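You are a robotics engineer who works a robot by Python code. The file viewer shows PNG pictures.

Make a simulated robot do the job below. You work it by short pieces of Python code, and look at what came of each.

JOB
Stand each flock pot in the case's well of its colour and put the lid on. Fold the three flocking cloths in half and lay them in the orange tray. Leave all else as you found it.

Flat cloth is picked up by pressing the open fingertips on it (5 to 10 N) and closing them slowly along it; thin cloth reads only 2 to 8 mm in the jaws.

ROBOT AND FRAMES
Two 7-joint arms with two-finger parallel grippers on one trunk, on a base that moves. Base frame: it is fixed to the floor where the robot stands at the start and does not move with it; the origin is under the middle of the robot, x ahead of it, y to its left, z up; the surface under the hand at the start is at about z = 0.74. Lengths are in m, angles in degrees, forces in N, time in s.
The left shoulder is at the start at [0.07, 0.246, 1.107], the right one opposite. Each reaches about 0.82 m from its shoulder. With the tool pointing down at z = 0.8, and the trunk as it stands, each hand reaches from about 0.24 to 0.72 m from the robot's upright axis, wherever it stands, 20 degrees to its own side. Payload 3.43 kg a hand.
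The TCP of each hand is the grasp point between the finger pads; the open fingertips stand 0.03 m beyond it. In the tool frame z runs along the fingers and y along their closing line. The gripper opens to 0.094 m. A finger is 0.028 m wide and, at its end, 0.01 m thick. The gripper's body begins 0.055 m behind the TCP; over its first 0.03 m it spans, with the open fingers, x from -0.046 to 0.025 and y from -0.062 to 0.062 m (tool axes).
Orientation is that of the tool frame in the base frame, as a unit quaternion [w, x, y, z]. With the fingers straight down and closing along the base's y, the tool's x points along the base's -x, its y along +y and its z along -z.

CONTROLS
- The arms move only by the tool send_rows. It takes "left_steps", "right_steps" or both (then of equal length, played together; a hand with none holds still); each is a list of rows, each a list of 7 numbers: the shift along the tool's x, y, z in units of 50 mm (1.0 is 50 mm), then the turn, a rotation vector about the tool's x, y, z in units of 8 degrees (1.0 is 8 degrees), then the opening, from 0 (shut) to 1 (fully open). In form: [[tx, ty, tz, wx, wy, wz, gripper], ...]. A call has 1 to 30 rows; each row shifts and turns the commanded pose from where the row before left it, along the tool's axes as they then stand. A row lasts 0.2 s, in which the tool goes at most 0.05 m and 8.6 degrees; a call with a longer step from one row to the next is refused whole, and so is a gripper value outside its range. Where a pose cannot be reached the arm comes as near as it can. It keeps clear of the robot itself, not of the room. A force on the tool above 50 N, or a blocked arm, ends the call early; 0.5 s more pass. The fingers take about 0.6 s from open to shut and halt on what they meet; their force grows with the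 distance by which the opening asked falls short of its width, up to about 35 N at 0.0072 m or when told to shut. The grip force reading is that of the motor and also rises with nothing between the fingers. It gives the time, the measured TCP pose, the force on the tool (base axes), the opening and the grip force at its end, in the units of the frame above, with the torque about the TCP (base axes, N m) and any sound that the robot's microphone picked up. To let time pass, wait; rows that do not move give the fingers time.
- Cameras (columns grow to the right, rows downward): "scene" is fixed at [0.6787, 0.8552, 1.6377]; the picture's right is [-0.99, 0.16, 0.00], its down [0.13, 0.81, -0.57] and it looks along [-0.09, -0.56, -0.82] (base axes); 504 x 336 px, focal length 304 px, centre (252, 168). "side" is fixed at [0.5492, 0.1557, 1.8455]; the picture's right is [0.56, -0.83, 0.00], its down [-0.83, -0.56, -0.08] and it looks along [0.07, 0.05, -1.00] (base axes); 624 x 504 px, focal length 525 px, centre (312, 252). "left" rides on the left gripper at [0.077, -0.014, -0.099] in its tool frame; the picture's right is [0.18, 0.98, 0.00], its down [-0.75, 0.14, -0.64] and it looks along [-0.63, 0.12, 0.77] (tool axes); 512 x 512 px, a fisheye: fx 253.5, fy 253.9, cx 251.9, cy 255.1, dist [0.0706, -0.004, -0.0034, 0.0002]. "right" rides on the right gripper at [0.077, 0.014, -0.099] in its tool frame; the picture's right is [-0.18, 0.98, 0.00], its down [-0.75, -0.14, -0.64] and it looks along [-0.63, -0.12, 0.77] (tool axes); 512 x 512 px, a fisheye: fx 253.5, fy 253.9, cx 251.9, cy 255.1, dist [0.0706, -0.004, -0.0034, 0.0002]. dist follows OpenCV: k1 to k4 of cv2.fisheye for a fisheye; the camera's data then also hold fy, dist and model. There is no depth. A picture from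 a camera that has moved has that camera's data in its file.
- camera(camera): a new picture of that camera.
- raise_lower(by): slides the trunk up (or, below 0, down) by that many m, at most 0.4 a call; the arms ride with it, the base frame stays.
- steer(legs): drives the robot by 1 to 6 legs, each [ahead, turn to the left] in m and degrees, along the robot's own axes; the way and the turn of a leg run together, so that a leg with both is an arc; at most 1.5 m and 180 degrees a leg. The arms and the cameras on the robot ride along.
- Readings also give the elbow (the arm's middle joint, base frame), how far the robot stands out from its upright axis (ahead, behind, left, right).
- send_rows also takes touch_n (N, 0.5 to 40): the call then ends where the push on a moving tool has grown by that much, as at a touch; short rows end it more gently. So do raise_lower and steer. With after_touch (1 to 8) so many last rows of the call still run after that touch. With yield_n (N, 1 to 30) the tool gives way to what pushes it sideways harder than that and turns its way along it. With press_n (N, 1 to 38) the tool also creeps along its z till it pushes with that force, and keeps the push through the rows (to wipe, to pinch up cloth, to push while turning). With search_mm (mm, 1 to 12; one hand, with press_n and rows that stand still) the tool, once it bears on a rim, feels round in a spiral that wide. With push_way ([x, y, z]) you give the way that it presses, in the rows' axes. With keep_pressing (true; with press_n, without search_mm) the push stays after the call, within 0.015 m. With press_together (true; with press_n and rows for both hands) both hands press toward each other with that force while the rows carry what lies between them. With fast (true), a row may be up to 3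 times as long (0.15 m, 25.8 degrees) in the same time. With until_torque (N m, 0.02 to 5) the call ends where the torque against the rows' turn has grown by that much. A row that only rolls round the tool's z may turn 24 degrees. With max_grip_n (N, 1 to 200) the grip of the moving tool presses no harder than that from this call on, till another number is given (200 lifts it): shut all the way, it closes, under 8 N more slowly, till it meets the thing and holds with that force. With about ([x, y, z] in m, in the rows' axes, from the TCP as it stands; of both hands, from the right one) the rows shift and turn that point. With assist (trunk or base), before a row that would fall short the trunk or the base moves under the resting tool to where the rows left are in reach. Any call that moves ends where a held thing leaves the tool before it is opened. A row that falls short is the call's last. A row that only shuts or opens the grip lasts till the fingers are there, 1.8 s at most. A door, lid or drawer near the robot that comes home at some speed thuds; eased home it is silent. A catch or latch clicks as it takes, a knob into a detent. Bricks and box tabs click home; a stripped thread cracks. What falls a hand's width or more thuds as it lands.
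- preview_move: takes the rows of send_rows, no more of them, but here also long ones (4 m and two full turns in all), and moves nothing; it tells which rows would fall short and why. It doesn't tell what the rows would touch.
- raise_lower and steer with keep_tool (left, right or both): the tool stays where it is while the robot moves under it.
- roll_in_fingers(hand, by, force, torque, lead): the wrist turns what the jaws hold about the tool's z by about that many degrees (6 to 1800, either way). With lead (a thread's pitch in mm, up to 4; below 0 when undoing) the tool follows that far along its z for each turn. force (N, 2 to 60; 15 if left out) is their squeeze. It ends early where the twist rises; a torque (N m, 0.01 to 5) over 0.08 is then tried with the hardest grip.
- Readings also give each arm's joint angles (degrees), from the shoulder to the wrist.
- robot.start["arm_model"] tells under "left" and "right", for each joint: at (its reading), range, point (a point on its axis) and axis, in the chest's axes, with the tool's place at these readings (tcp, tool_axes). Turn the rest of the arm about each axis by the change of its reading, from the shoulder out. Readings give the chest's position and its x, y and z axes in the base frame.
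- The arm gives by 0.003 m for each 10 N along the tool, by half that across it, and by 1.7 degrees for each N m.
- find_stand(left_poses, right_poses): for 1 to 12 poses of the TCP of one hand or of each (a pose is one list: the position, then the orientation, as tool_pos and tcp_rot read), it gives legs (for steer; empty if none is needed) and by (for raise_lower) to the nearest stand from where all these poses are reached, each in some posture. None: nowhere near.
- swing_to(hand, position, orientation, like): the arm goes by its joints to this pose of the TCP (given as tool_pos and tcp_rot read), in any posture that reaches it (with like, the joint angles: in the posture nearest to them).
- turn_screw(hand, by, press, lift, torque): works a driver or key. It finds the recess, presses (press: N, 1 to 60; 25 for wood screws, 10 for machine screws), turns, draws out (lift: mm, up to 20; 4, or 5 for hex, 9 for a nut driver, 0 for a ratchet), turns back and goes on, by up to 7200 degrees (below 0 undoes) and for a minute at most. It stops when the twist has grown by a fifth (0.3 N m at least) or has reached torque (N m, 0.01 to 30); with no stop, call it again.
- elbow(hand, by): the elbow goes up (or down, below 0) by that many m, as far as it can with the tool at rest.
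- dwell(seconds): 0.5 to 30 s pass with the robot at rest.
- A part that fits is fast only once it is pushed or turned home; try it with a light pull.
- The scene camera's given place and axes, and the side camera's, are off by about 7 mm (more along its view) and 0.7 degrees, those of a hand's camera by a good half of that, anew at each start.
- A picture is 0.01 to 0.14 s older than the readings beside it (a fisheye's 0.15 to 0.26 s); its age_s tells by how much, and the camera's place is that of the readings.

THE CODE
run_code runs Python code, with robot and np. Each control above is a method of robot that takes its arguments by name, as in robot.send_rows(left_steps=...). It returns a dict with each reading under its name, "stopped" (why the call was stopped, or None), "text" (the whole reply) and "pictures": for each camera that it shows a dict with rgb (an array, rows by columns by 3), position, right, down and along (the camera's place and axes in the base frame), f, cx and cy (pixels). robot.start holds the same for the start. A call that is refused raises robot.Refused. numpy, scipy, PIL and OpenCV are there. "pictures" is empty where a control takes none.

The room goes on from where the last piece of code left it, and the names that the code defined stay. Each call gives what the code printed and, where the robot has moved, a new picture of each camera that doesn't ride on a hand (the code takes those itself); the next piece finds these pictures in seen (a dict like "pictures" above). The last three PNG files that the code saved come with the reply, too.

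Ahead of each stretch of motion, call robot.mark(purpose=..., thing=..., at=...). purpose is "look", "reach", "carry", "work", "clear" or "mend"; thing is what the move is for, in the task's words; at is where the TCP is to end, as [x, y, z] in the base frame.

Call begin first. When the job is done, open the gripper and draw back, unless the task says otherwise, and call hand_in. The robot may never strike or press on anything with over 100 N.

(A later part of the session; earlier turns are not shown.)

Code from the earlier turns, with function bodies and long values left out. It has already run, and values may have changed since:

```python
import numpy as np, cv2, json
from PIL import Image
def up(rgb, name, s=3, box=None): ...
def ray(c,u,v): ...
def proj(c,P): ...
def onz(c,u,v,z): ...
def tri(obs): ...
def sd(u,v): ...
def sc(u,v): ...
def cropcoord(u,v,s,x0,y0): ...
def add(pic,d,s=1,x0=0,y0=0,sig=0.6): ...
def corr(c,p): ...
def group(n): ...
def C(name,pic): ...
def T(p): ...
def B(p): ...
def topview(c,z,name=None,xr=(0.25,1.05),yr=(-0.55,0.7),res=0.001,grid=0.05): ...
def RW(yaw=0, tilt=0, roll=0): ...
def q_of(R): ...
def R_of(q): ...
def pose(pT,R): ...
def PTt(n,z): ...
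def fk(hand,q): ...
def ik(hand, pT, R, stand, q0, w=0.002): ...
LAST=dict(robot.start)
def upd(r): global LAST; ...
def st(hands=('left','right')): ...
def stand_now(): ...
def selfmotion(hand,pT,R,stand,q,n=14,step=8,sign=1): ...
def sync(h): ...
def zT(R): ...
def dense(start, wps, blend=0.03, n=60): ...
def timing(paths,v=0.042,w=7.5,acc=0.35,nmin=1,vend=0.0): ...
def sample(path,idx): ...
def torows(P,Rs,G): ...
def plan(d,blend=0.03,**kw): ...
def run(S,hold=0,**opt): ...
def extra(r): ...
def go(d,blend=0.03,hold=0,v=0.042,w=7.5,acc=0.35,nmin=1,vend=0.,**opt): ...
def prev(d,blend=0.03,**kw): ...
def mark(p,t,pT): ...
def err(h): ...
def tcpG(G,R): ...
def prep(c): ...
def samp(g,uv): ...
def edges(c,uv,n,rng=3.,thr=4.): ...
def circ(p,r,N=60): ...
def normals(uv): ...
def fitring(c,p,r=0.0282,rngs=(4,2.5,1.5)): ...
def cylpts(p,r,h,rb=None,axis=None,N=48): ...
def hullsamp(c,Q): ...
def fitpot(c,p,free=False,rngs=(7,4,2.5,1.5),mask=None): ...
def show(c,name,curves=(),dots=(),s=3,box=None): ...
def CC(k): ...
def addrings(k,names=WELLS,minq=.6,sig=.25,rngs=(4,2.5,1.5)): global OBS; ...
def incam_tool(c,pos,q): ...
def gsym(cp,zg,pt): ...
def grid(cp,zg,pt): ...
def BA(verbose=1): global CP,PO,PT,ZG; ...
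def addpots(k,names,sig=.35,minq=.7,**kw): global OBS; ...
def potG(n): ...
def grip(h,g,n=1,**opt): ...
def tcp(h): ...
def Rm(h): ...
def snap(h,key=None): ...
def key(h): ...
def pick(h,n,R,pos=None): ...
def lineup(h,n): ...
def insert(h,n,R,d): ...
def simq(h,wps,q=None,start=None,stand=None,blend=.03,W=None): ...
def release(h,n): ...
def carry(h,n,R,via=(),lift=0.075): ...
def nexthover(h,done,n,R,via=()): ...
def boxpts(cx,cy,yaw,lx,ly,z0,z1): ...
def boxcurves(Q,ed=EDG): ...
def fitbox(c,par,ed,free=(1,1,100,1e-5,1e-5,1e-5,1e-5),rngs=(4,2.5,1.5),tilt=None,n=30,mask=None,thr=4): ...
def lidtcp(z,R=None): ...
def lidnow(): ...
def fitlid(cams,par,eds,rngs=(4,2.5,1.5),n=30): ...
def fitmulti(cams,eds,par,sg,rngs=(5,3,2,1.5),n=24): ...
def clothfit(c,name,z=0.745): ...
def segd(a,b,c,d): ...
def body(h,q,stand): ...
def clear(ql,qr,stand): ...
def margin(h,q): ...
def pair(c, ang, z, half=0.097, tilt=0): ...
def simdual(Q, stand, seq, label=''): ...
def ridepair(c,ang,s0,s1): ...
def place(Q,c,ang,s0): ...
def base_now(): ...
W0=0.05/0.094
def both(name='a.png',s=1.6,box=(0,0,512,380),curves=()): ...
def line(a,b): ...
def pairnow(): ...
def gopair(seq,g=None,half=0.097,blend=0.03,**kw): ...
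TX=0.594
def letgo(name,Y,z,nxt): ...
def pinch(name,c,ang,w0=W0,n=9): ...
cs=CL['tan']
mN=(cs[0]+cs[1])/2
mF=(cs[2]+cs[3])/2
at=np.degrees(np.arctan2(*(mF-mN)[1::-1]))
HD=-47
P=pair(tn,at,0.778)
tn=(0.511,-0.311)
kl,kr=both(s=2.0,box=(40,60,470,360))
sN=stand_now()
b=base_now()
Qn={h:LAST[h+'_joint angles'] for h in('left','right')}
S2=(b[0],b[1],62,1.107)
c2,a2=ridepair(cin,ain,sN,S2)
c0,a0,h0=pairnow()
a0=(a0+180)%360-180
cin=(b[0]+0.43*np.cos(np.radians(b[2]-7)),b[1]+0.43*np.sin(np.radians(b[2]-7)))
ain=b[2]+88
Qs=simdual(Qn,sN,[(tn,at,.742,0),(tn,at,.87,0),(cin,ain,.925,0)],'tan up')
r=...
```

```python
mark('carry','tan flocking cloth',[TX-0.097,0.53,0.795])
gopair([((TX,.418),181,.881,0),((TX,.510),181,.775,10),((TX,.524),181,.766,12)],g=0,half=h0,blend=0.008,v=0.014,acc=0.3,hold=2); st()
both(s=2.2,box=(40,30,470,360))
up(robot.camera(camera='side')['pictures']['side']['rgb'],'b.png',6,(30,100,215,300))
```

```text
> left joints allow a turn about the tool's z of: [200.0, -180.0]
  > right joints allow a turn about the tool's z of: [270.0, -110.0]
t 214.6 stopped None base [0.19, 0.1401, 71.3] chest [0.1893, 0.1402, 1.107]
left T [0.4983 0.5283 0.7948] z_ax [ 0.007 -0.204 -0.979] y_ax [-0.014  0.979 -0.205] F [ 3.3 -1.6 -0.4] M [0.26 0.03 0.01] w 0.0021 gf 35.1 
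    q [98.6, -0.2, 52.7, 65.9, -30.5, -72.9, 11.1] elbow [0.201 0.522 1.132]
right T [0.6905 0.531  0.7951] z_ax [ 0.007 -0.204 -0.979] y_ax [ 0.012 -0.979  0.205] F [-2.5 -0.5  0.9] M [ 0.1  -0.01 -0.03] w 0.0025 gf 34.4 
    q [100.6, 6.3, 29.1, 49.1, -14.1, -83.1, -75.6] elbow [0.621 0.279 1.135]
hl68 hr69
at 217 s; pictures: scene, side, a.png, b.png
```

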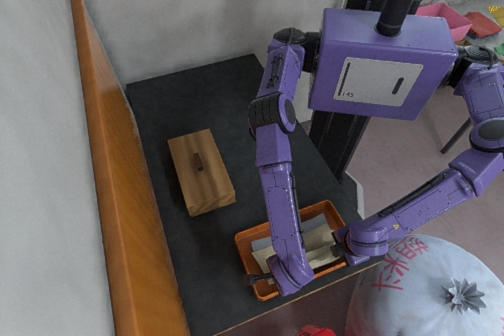

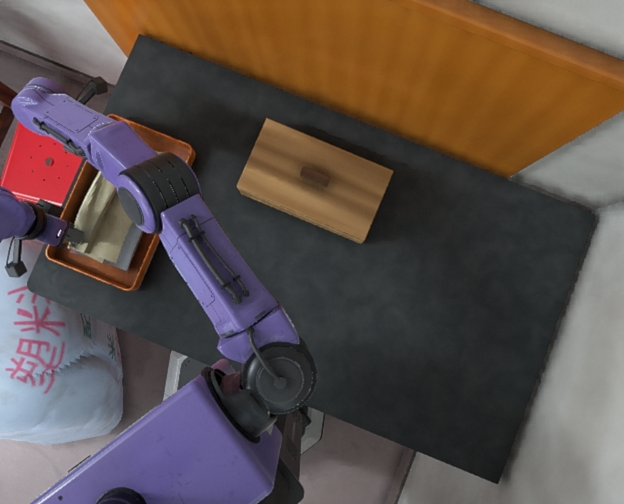

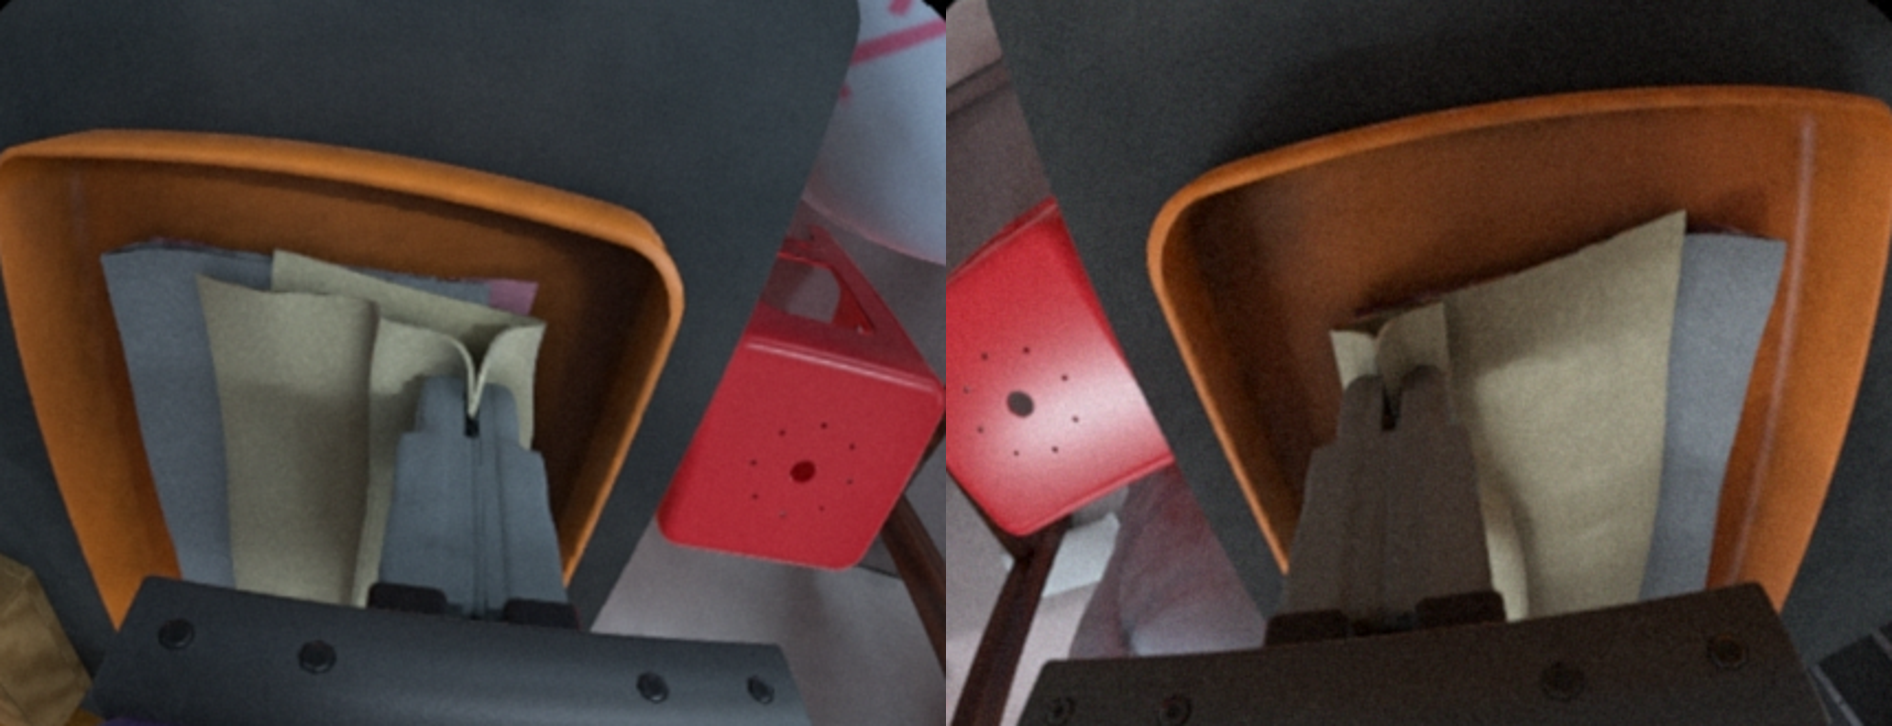

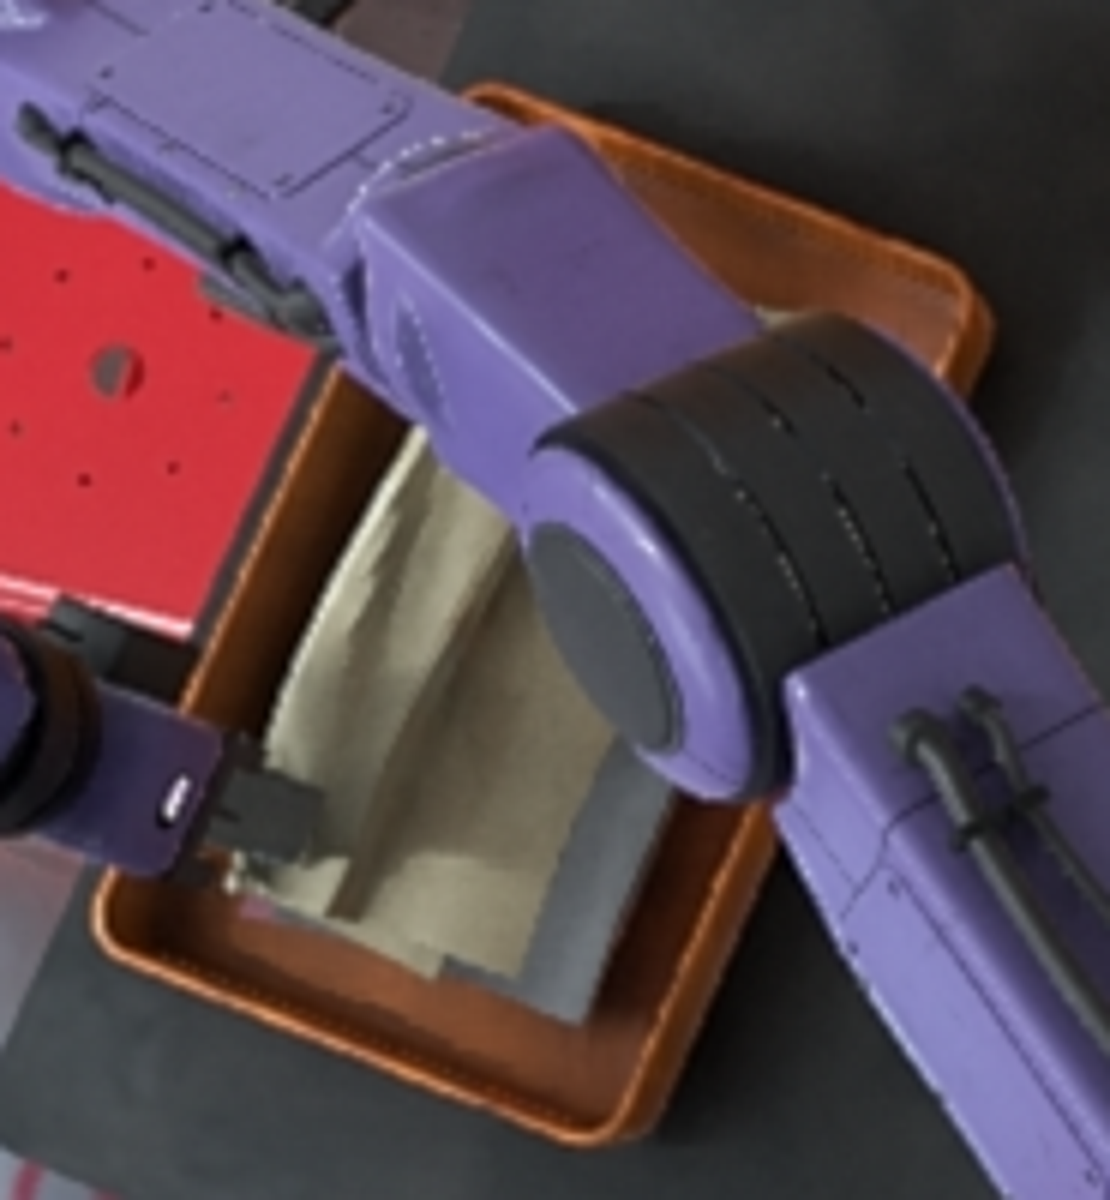

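```python
cL=CC('hl68'); cR=CC('hr69'); sdn=C('side',robot.camera(camera='side')['pictures']['side']); scn=C('scene',robot.camera(camera='scene')['pictures']['scene'])
fL=lambda u,v:(cL,*cropcoord(u,v,2.2,40,30)); fR=lambda u,v:(cR,*cropcoord(u-946,v,2.2,40,30)); fS=lambda u,v:(sdn,*cropcoord(u,v,6,30,100))
for n,o in (('grey fold near',[fL(102,256),fS(585,1025)]),('tan top corner',[fL(197,274),fS(517,977)]),('tan bottom corner',[fL(274,250),fS(435,977)]),('pink free corner',[fL(537,282),fS(240,912)])):
    p,e=tri(o); print(n,T(p),e)
c66=CC('hl66'); c67=CC('hr67'); c60=CC('hl60'); c61=CC('hr61')
print('grey fold near 2',T(tri([fL(102,256),(c66,*cropcoord(386,217,2.2,70,30)),(c61,*cropcoord(1533-921,324,1.8,0,0))])[0]))
print('grey fold far',T(tri([fR(1786,240),(c67,*cropcoord(1209-814,204,2.2,70,30)),(c61,*cropcoord(1104-921,337,1.8,0,0))])[0]))
print('grey free near',T(tri([fL(488,283),(c66,*cropcoord(623,253,2.2,70,30)),(c60,*cropcoord(322,333,1.8,0,0))])[0]))
print('tan far corner',[T(onz(*fR(1687,210),z)) for z in(0.76,0.77)])
show(cL,'a.png',[],[],5,(70,110,320,300)); show(cR,'b.png',[],[],5,(180,100,440,300)); up(scn['rgb'],'c.png',7,(220,170,380,310))
```

```text
grey fold near [0.4726 0.4003 0.7638] [0.0005, 0.0005]
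tan top corner [0.4773 0.4315 0.7552] [0.0, 0.0]
tan bottom corner [0.466  0.4579 0.7541] [0.0003, 0.0003]
pink free corner [0.4597 0.5322 0.7478] [0.0004, 0.0004]
grey fold near 2 [0.472  0.4017 0.7658]
grey fold far [0.7197 0.4101 0.7705]
grey free near [0.4622 0.5192 0.7564]
tan far corner [array([0.7283, 0.4394, 0.76  ]), array([0.7311, 0.4469, 0.77  ])]
at 221 s; pictures: a.png, b.png, c.png
```

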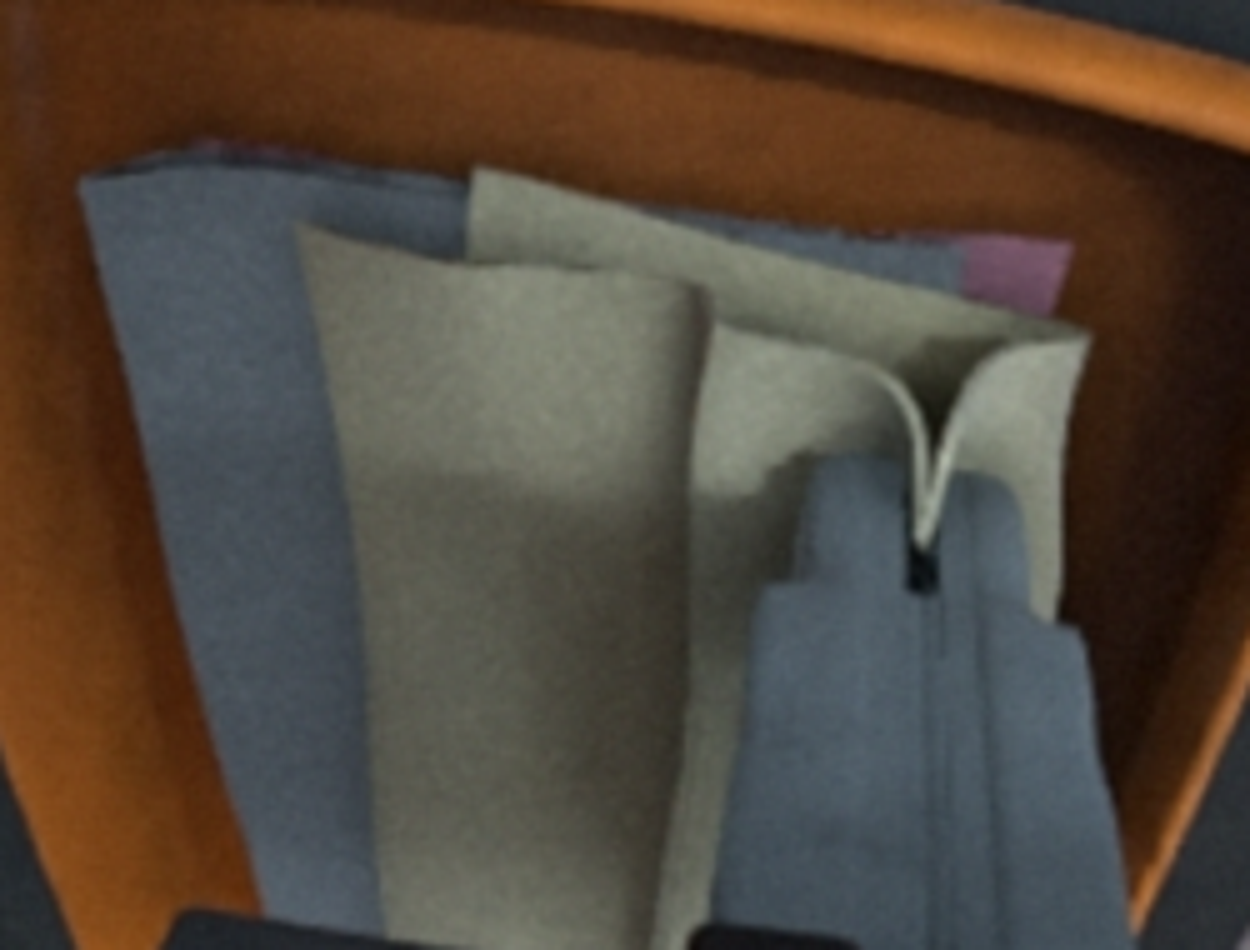

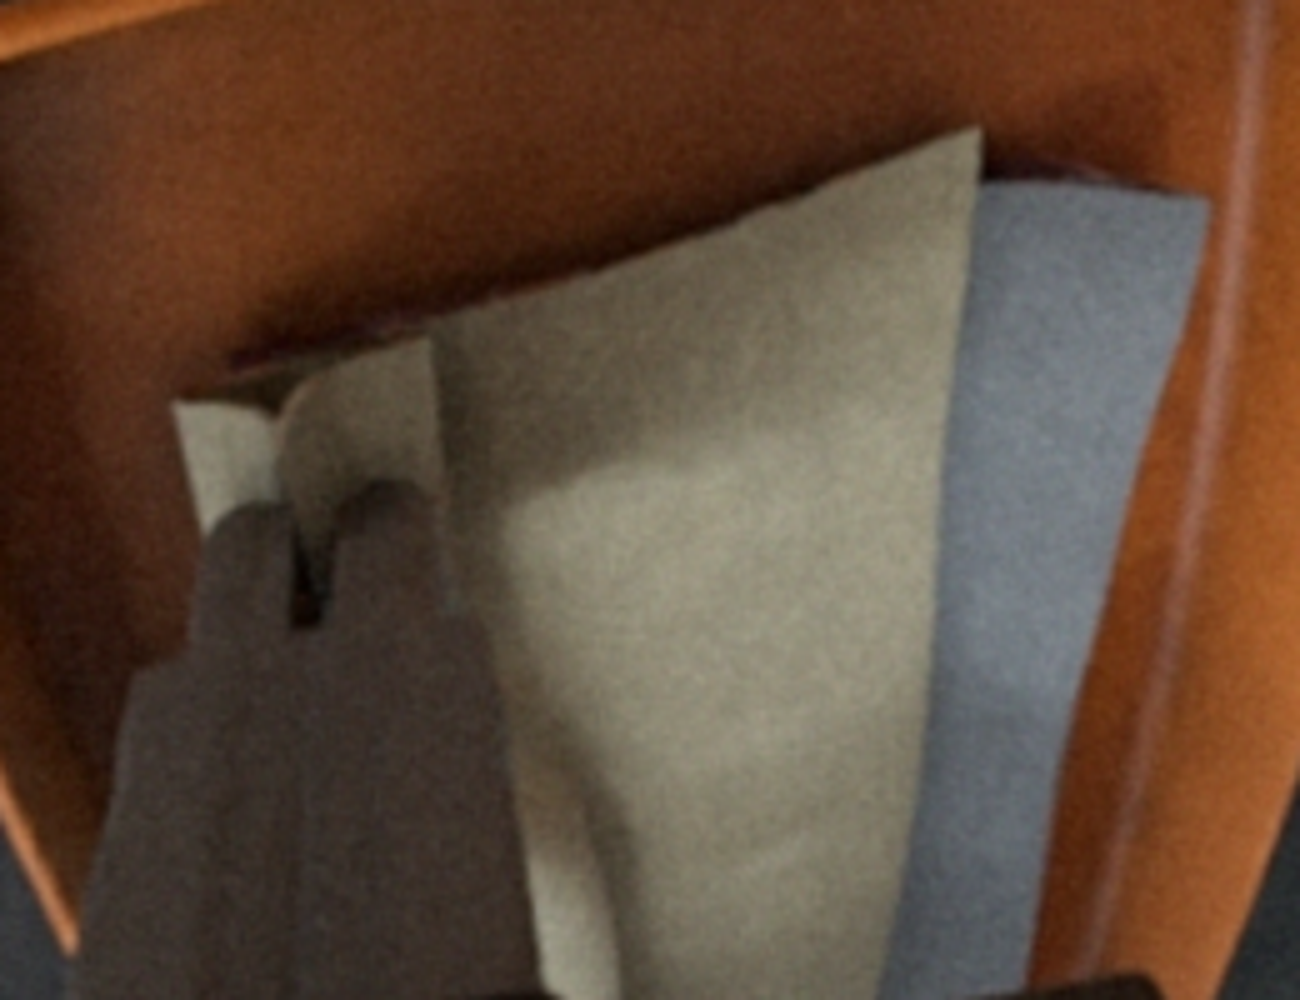

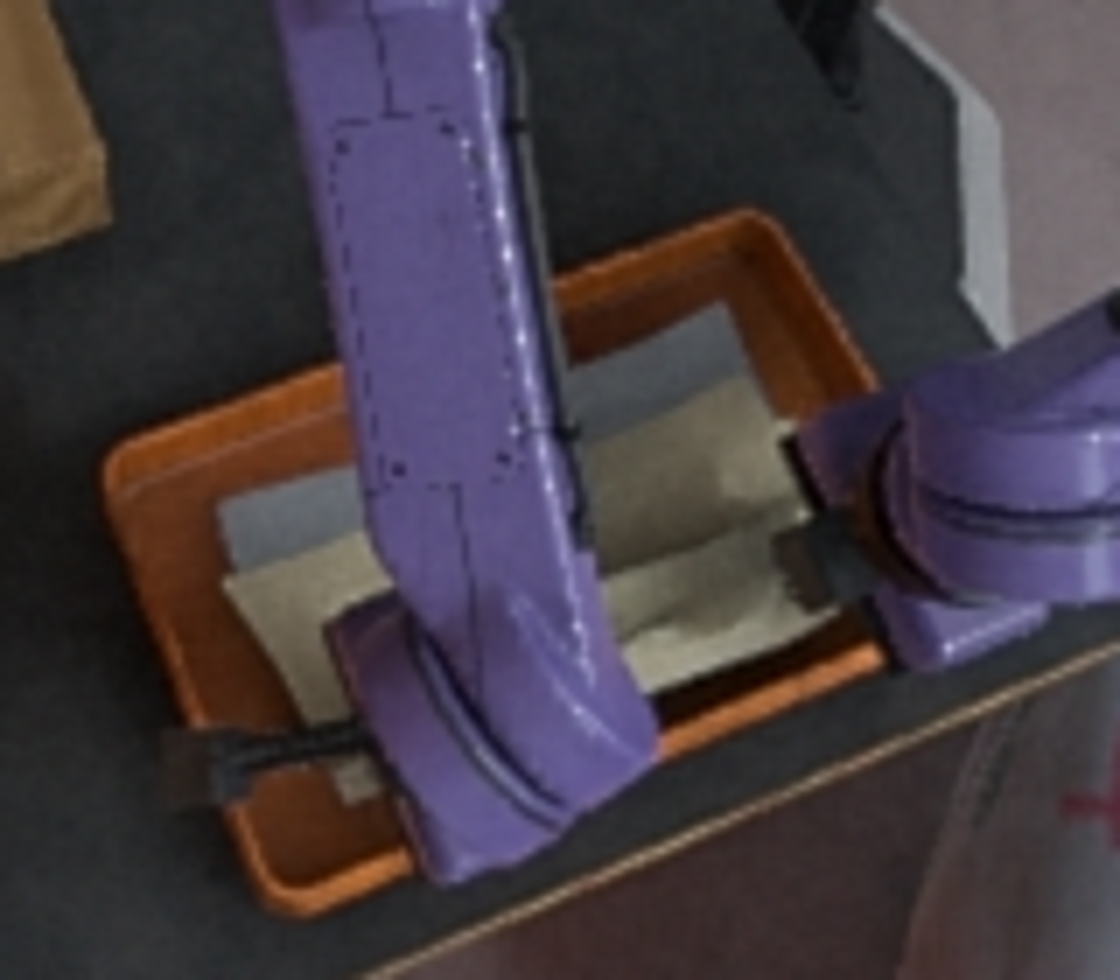

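```python
mark('mend','tan flocking cloth',[TX-0.097,0.54,0.91])
h2=h0-0.002
gopair([((TX,.534),181,.81,6),((TX,.541),181,.882,0)],g=0,half=h2,blend=0.02,v=0.016,acc=0.2,hold=5); st()
both(s=2.6,box=(110,60,400,320))
up(robot.camera(camera='scene')['pictures']['scene']['rgb'],'b.png',7,(220,170,380,310))
```

```text
> left joints allow a turn about the tool's z of: [220.0, -140.0]
  > right joints allow a turn about the tool's z of: [280.0, -110.0]
t 225.2 stopped None base [0.19, 0.1401, 71.3] chest [0.1894, 0.1404, 1.1069]
left T [0.5004 0.5391 0.9113] z_ax [-0.004  0.    -1.   ] y_ax [-0.021  1.     0.   ] F [ 0.8  0.4 -0.8] M [-0.06  0.03 -0.02] w 0.0021 gf 35.3 
    q [115.8, 0.6, 54.2, 75.3, -30.6, -79.1, 21.9] elbow [0.188 0.506 1.217]
right T [0.6892 0.5416 0.9117] z_ax [ 0.002  0.002 -1.   ] y_ax [ 0.012 -1.    -0.002] F [-0.3 -0.5 -0.4] M [ 0.02  0.02 -0.03] w 0.0025 gf 35.2 
    q [119.8, 14.5, 31.8, 67.3, -17.6, -75.6, -74.9] elbow [0.641 0.233 1.226]
hl70 hr71
at 226 s; pictures: scene, side, a.png, b.png
```

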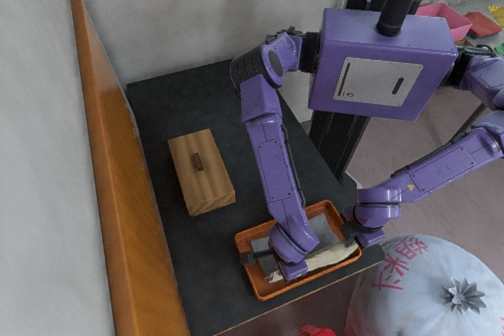

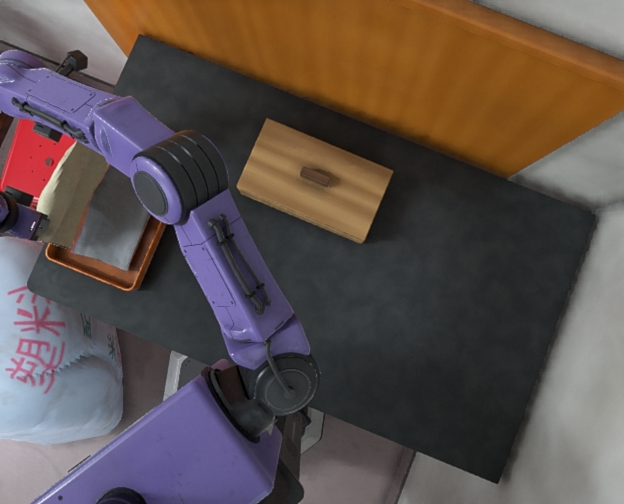

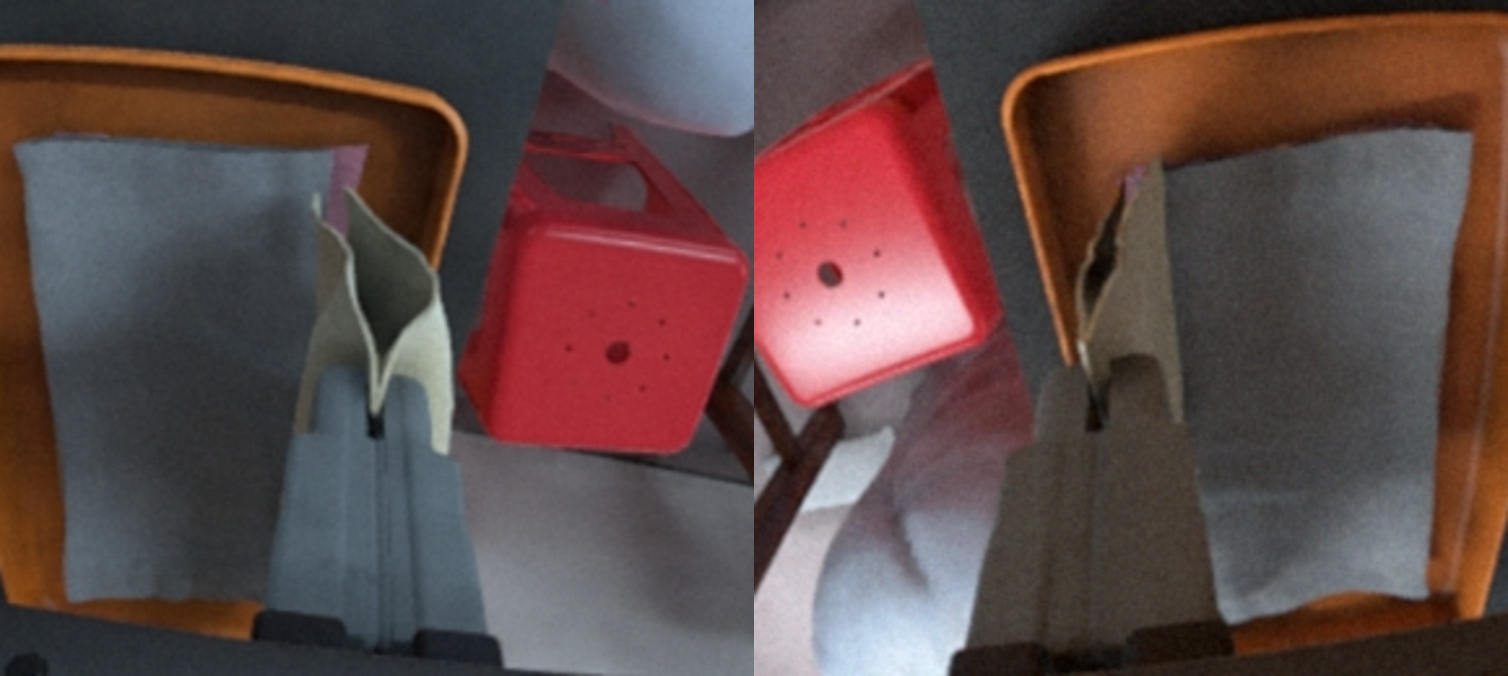

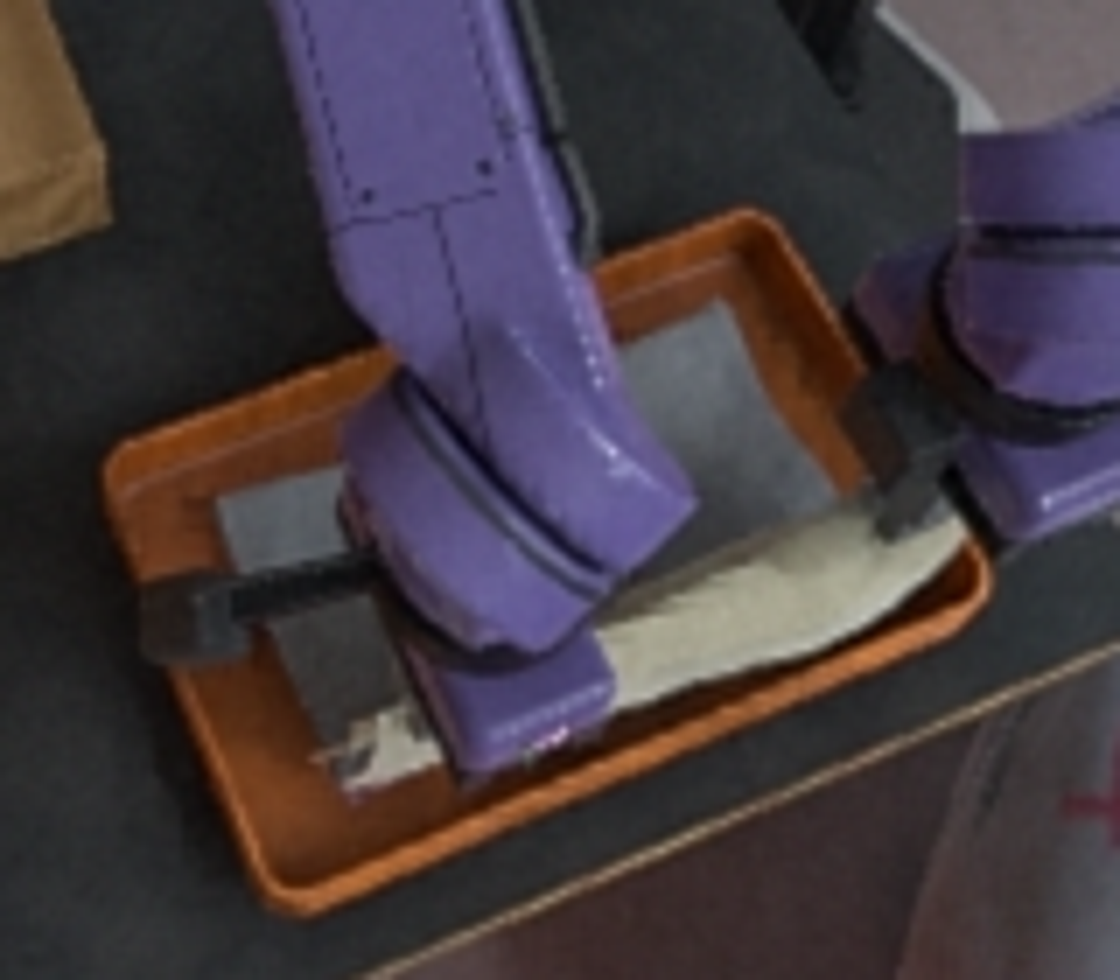

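```python
sdn=C('side',robot.camera(camera='side')['pictures']['side']); scn=C('scene',robot.camera(camera='scene')['pictures']['scene'])
kl,kr=both('a.png',s=4,box=(190,100,330,270))
show(sdn,'b.png',[],[],9,(25,130,135,265))
cL=CC(kl);cR=CC(kr)
for n,c,u in(('nearA',cL,(316,193)),('nearB',cL,(346,187)),('farA',cR,(1158-754,158)),('farB',cR,(1125-754,178))):
    print(n,[T(onz(c,*cropcoord(*u,2.6,110,60),z)) for z in(0.77,0.78)])
```

```text
hl72 hr73
nearA [array([0.4762, 0.5163, 0.77  ]), array([0.4738, 0.5166, 0.78  ])]
nearB [array([0.472 , 0.5266, 0.77  ]), array([0.4698, 0.5264, 0.78  ])]
farA [array([0.7198, 0.5228, 0.77  ]), array([0.7216, 0.523 , 0.78  ])]
farB [array([0.7147, 0.5351, 0.77  ]), array([0.7168, 0.5348, 0.78  ])]
at 226 s; pictures: a.png, b.png
```

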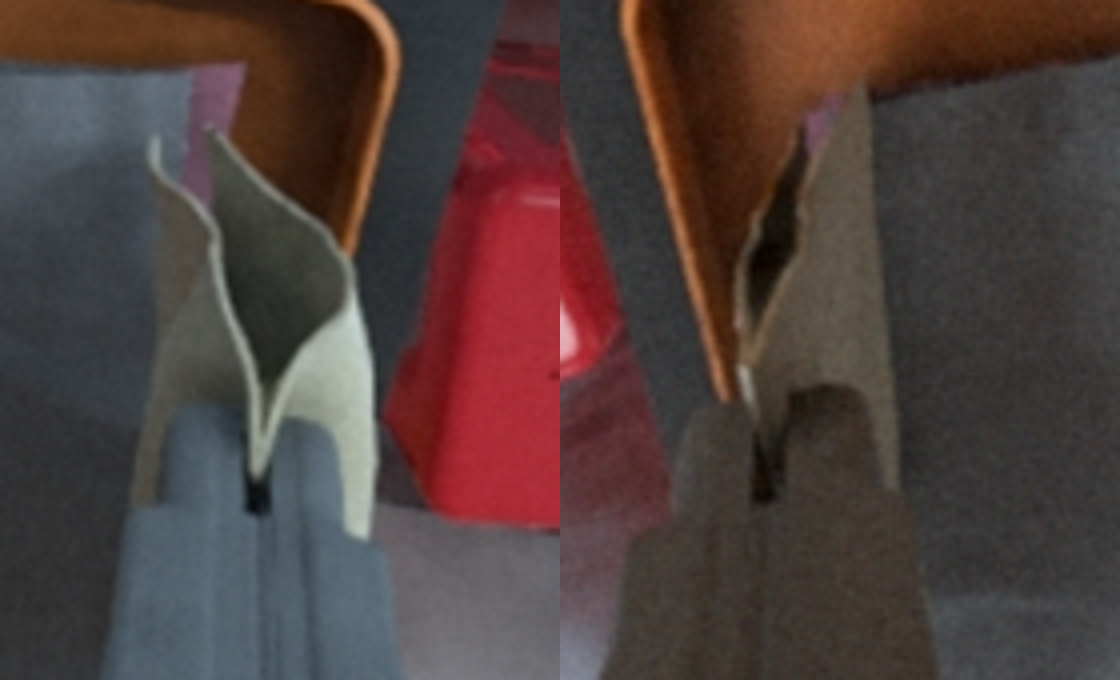

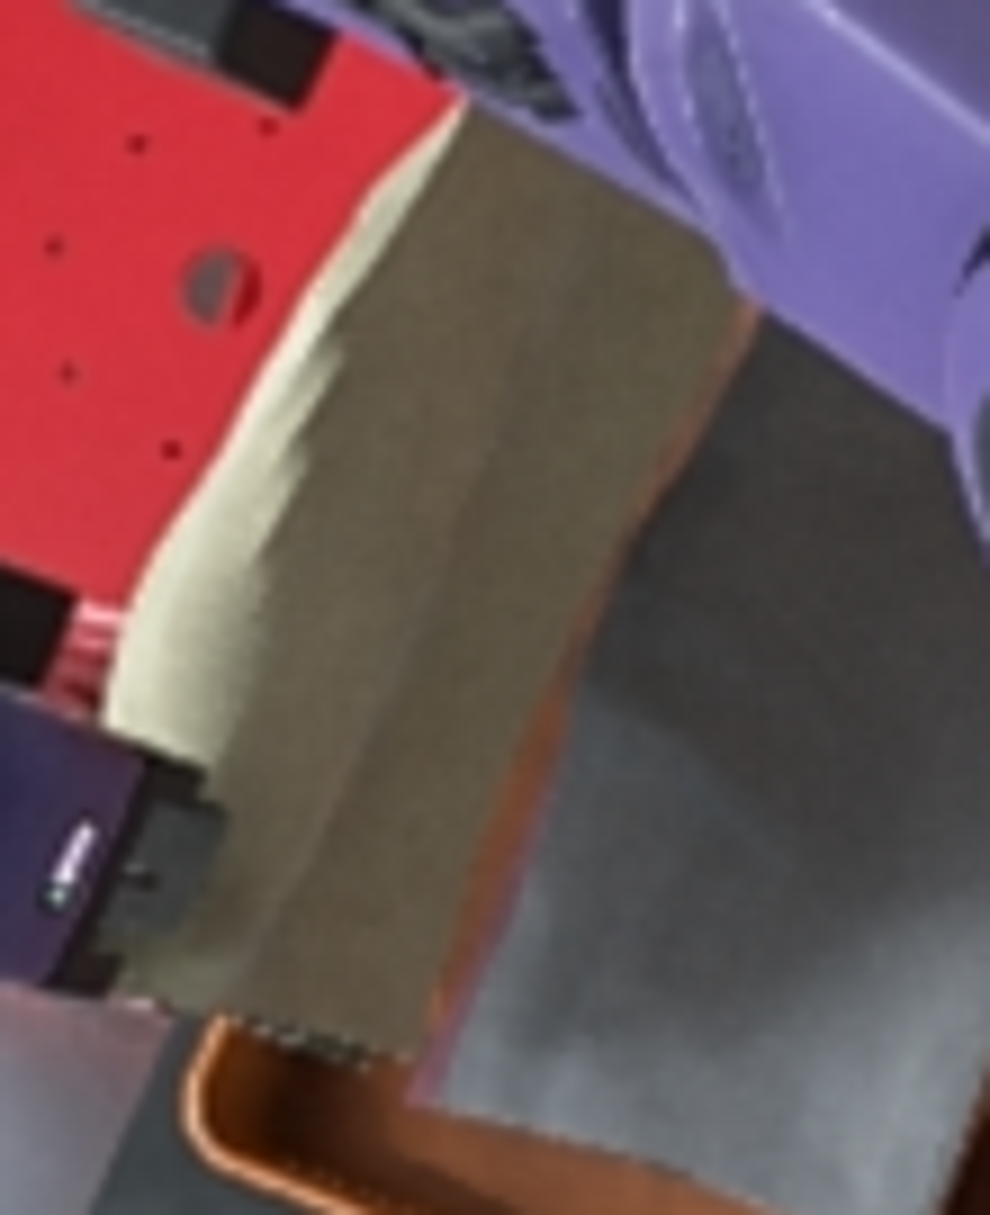

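```python
mark('mend','tan flocking cloth',[TX-0.097,0.532,0.795])
gopair([((TX,.535),181,.895,0),((TX,.412),181,.895,0),((TX,.412),181,.872,0)],g=0,half=h2,blend=[0.008,0.012],v=0.016,acc=0.15,hold=3); st()
both(s=2.6,box=(110,60,400,320))
```

```text
> left joints allow a turn about the tool's z of: [240.0, -70.0]
  > right joints allow a turn about the tool's z of: [230.0, -120.0]
t 230.3 stopped None base [0.19, 0.1401, 71.3] chest [0.1894, 0.1402, 1.1061]
left T [0.5001 0.4105 0.9014] z_ax [-0.004  0.    -1.   ] y_ax [-0.021  1.     0.   ] F [ 0.3 -0.1 -0.2] M [-0.02 -0.04 -0.02] w 0.0021 gf 35.4 
    q [123.4, -6.9, 56.6, 90.5, -31.5, -69.2, 35.8] elbow [0.21  0.468 1.249]
right T [0.6889 0.4134 0.9012] z_ax [ 0.002  0.002 -1.   ] y_ax [ 0.012 -1.    -0.002] F [-1.   0.2  0.4] M [-0.06 -0.08 -0.01] w 0.0025 gf 34.6 
    q [138.3, 29.9, 21.5, 102.2, -31.6, -61.4, -72.6] elbow [0.674 0.135 1.279]
hl74 hr75
at 231 s; pictures: scene, side, a.png
```

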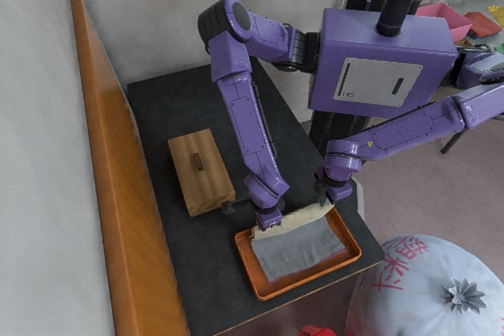

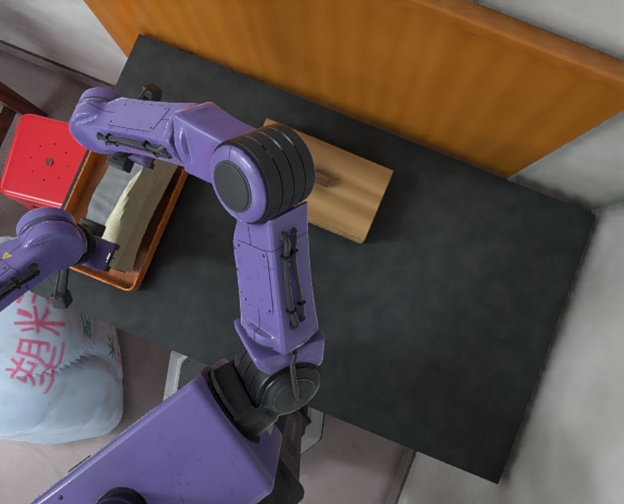

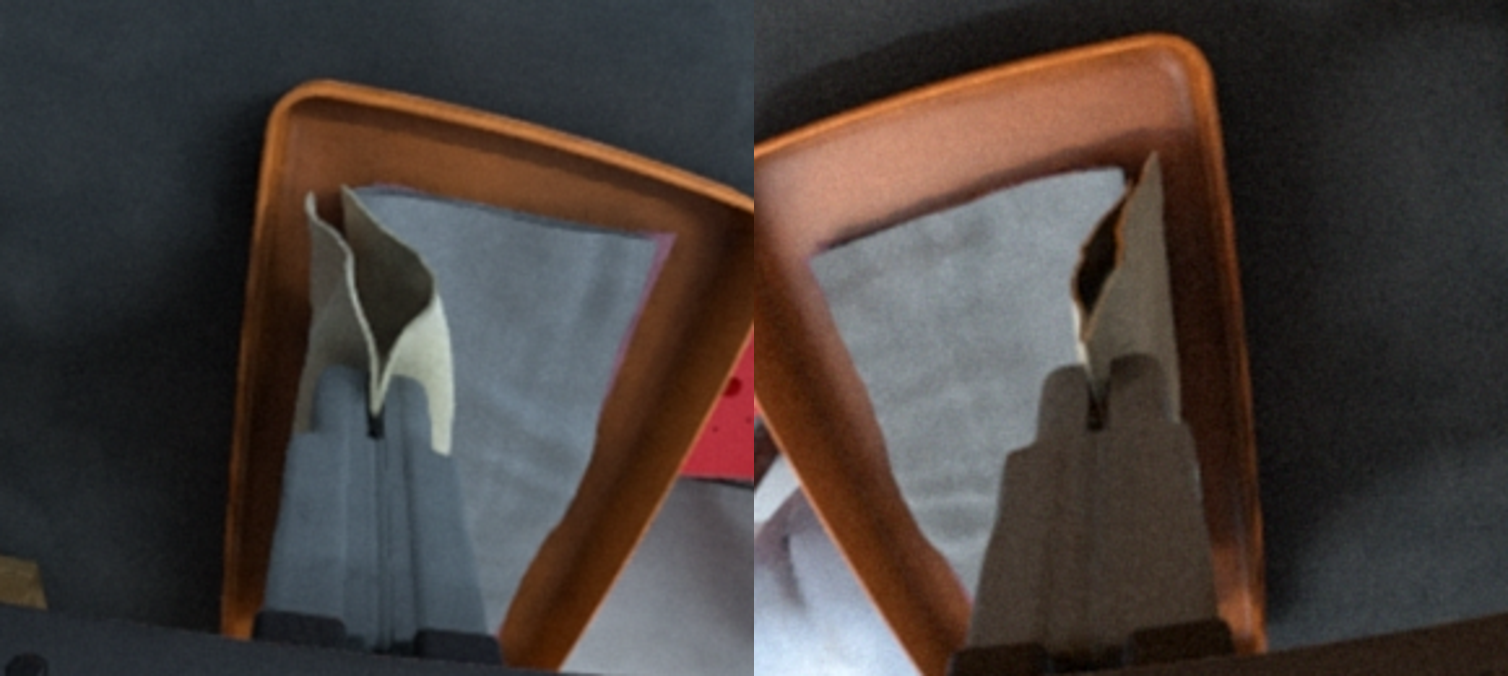

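```python
mark('carry','tan flocking cloth',[TX-0.097,0.532,0.795])
gopair([((TX,.419),181,.860,0),((TX,.502),181,.773,10),((TX,.526),181,.766,12)],g=0,half=h2,blend=0.008,v=0.012,acc=0.3,hold=2); st()
both(s=3,box=(70,100,440,300))
up(robot.camera(camera='side')['pictures']['side']['rgb'],'b.png',6,(30,100,215,300))
```

```text
> left joints allow a turn about the tool's z of: [200.0, -180.0]
  > right joints allow a turn about the tool's z of: [270.0, -110.0]
t 235.1 stopped None base [0.19, 0.1401, 71.3] chest [0.1893, 0.1404, 1.1076]
left T [0.5    0.5305 0.7947] z_ax [ 0.001 -0.208 -0.978] y_ax [-0.018  0.978 -0.208] F [ 1.4 -1.3 -0.8] M [ 0.17  0.12 -0.03] w 0.0021 gf 35.1 
    q [97.7, -0.5, 53.4, 64.4, -30.5, -74.3, 11.3] elbow [0.202 0.521 1.129]
right T [0.6885 0.5335 0.7946] z_ax [ 0.001 -0.208 -0.978] y_ax [ 0.018 -0.978  0.208] F [-0.7 -0.5  0.5] M [ 0.07 -0.06 -0.02] w 0.0025 gf 34.8 
    q [99.6, 6.2, 30.5, 47.6, -14.6, -84.5, -75.3] elbow [0.621 0.28  1.131]
hl76 hr77
at 235 s; pictures: scene, side, b.png
```

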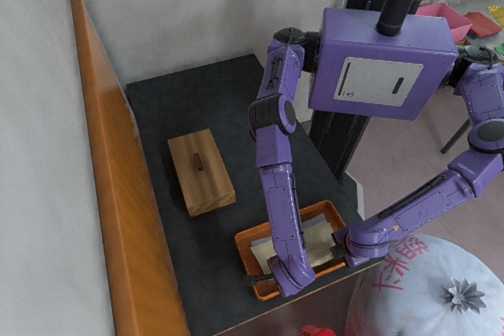

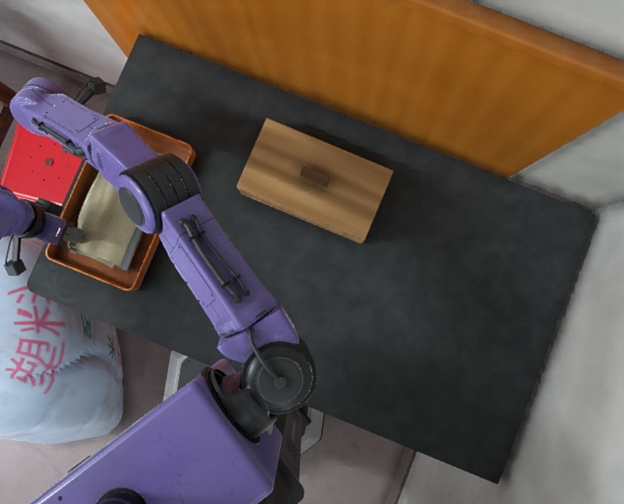

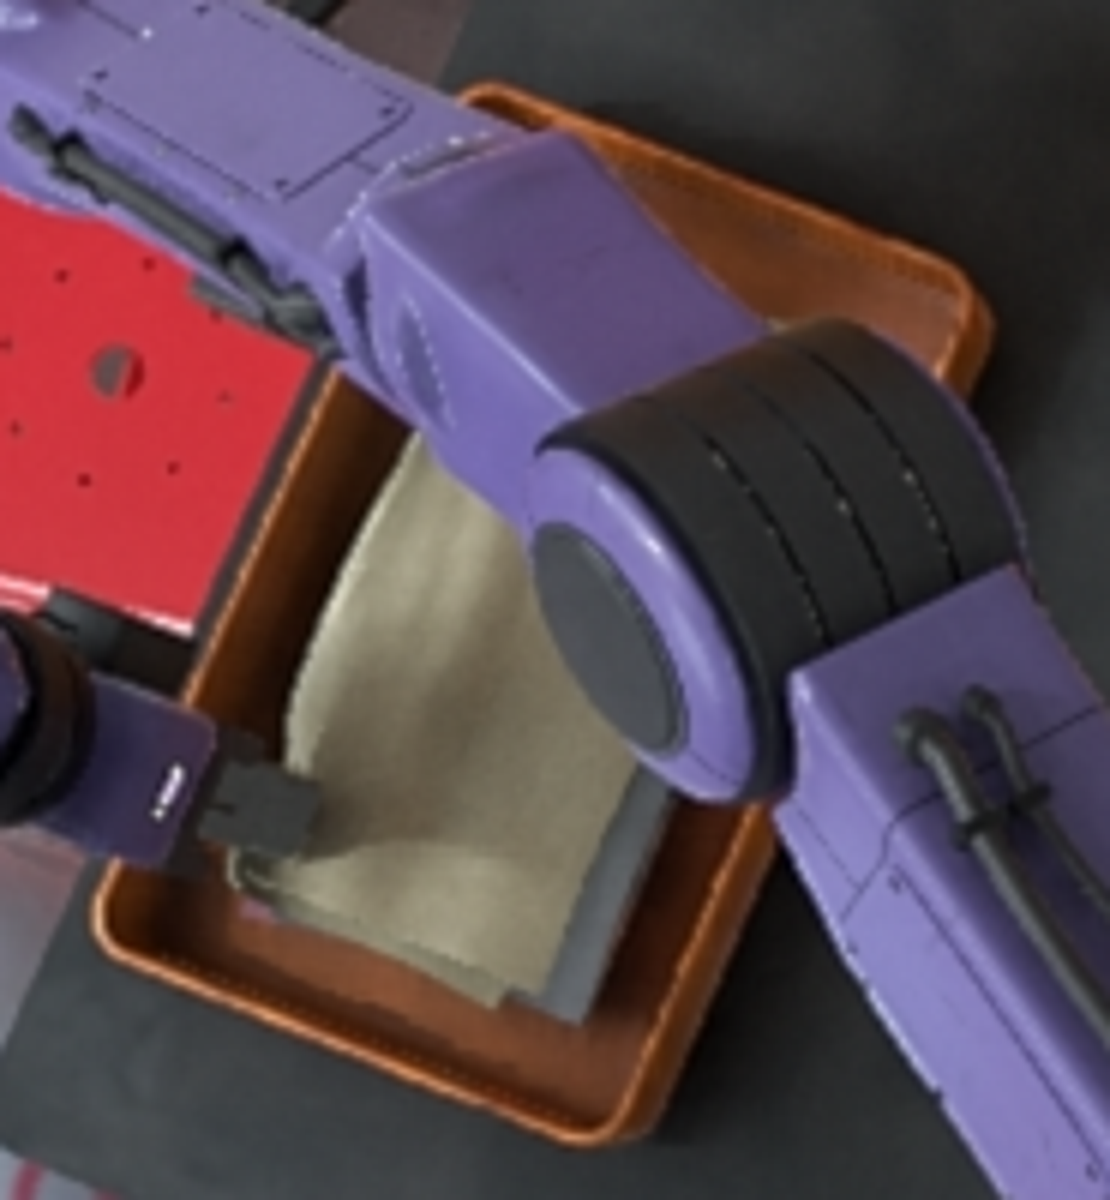

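```python
show(CC('hl76'),'d.png',[],[],4,(70,100,360,300)); show(CC('hr77'),'e.png',[],[],4,(150,100,440,300))
sdn=C('side',seen['side']); cL=CC('hl76')
for n,u in (('top',(545,993)),('bottom',(498,1008))): print(n,T(onz(sdn,*cropcoord(*u,6,30,100),0.758)))
```

```text
top [0.4763 0.4193 0.758 ]
bottom [0.4653 0.4321 0.758 ]
at 235 s; pictures: d.png, e.png
```

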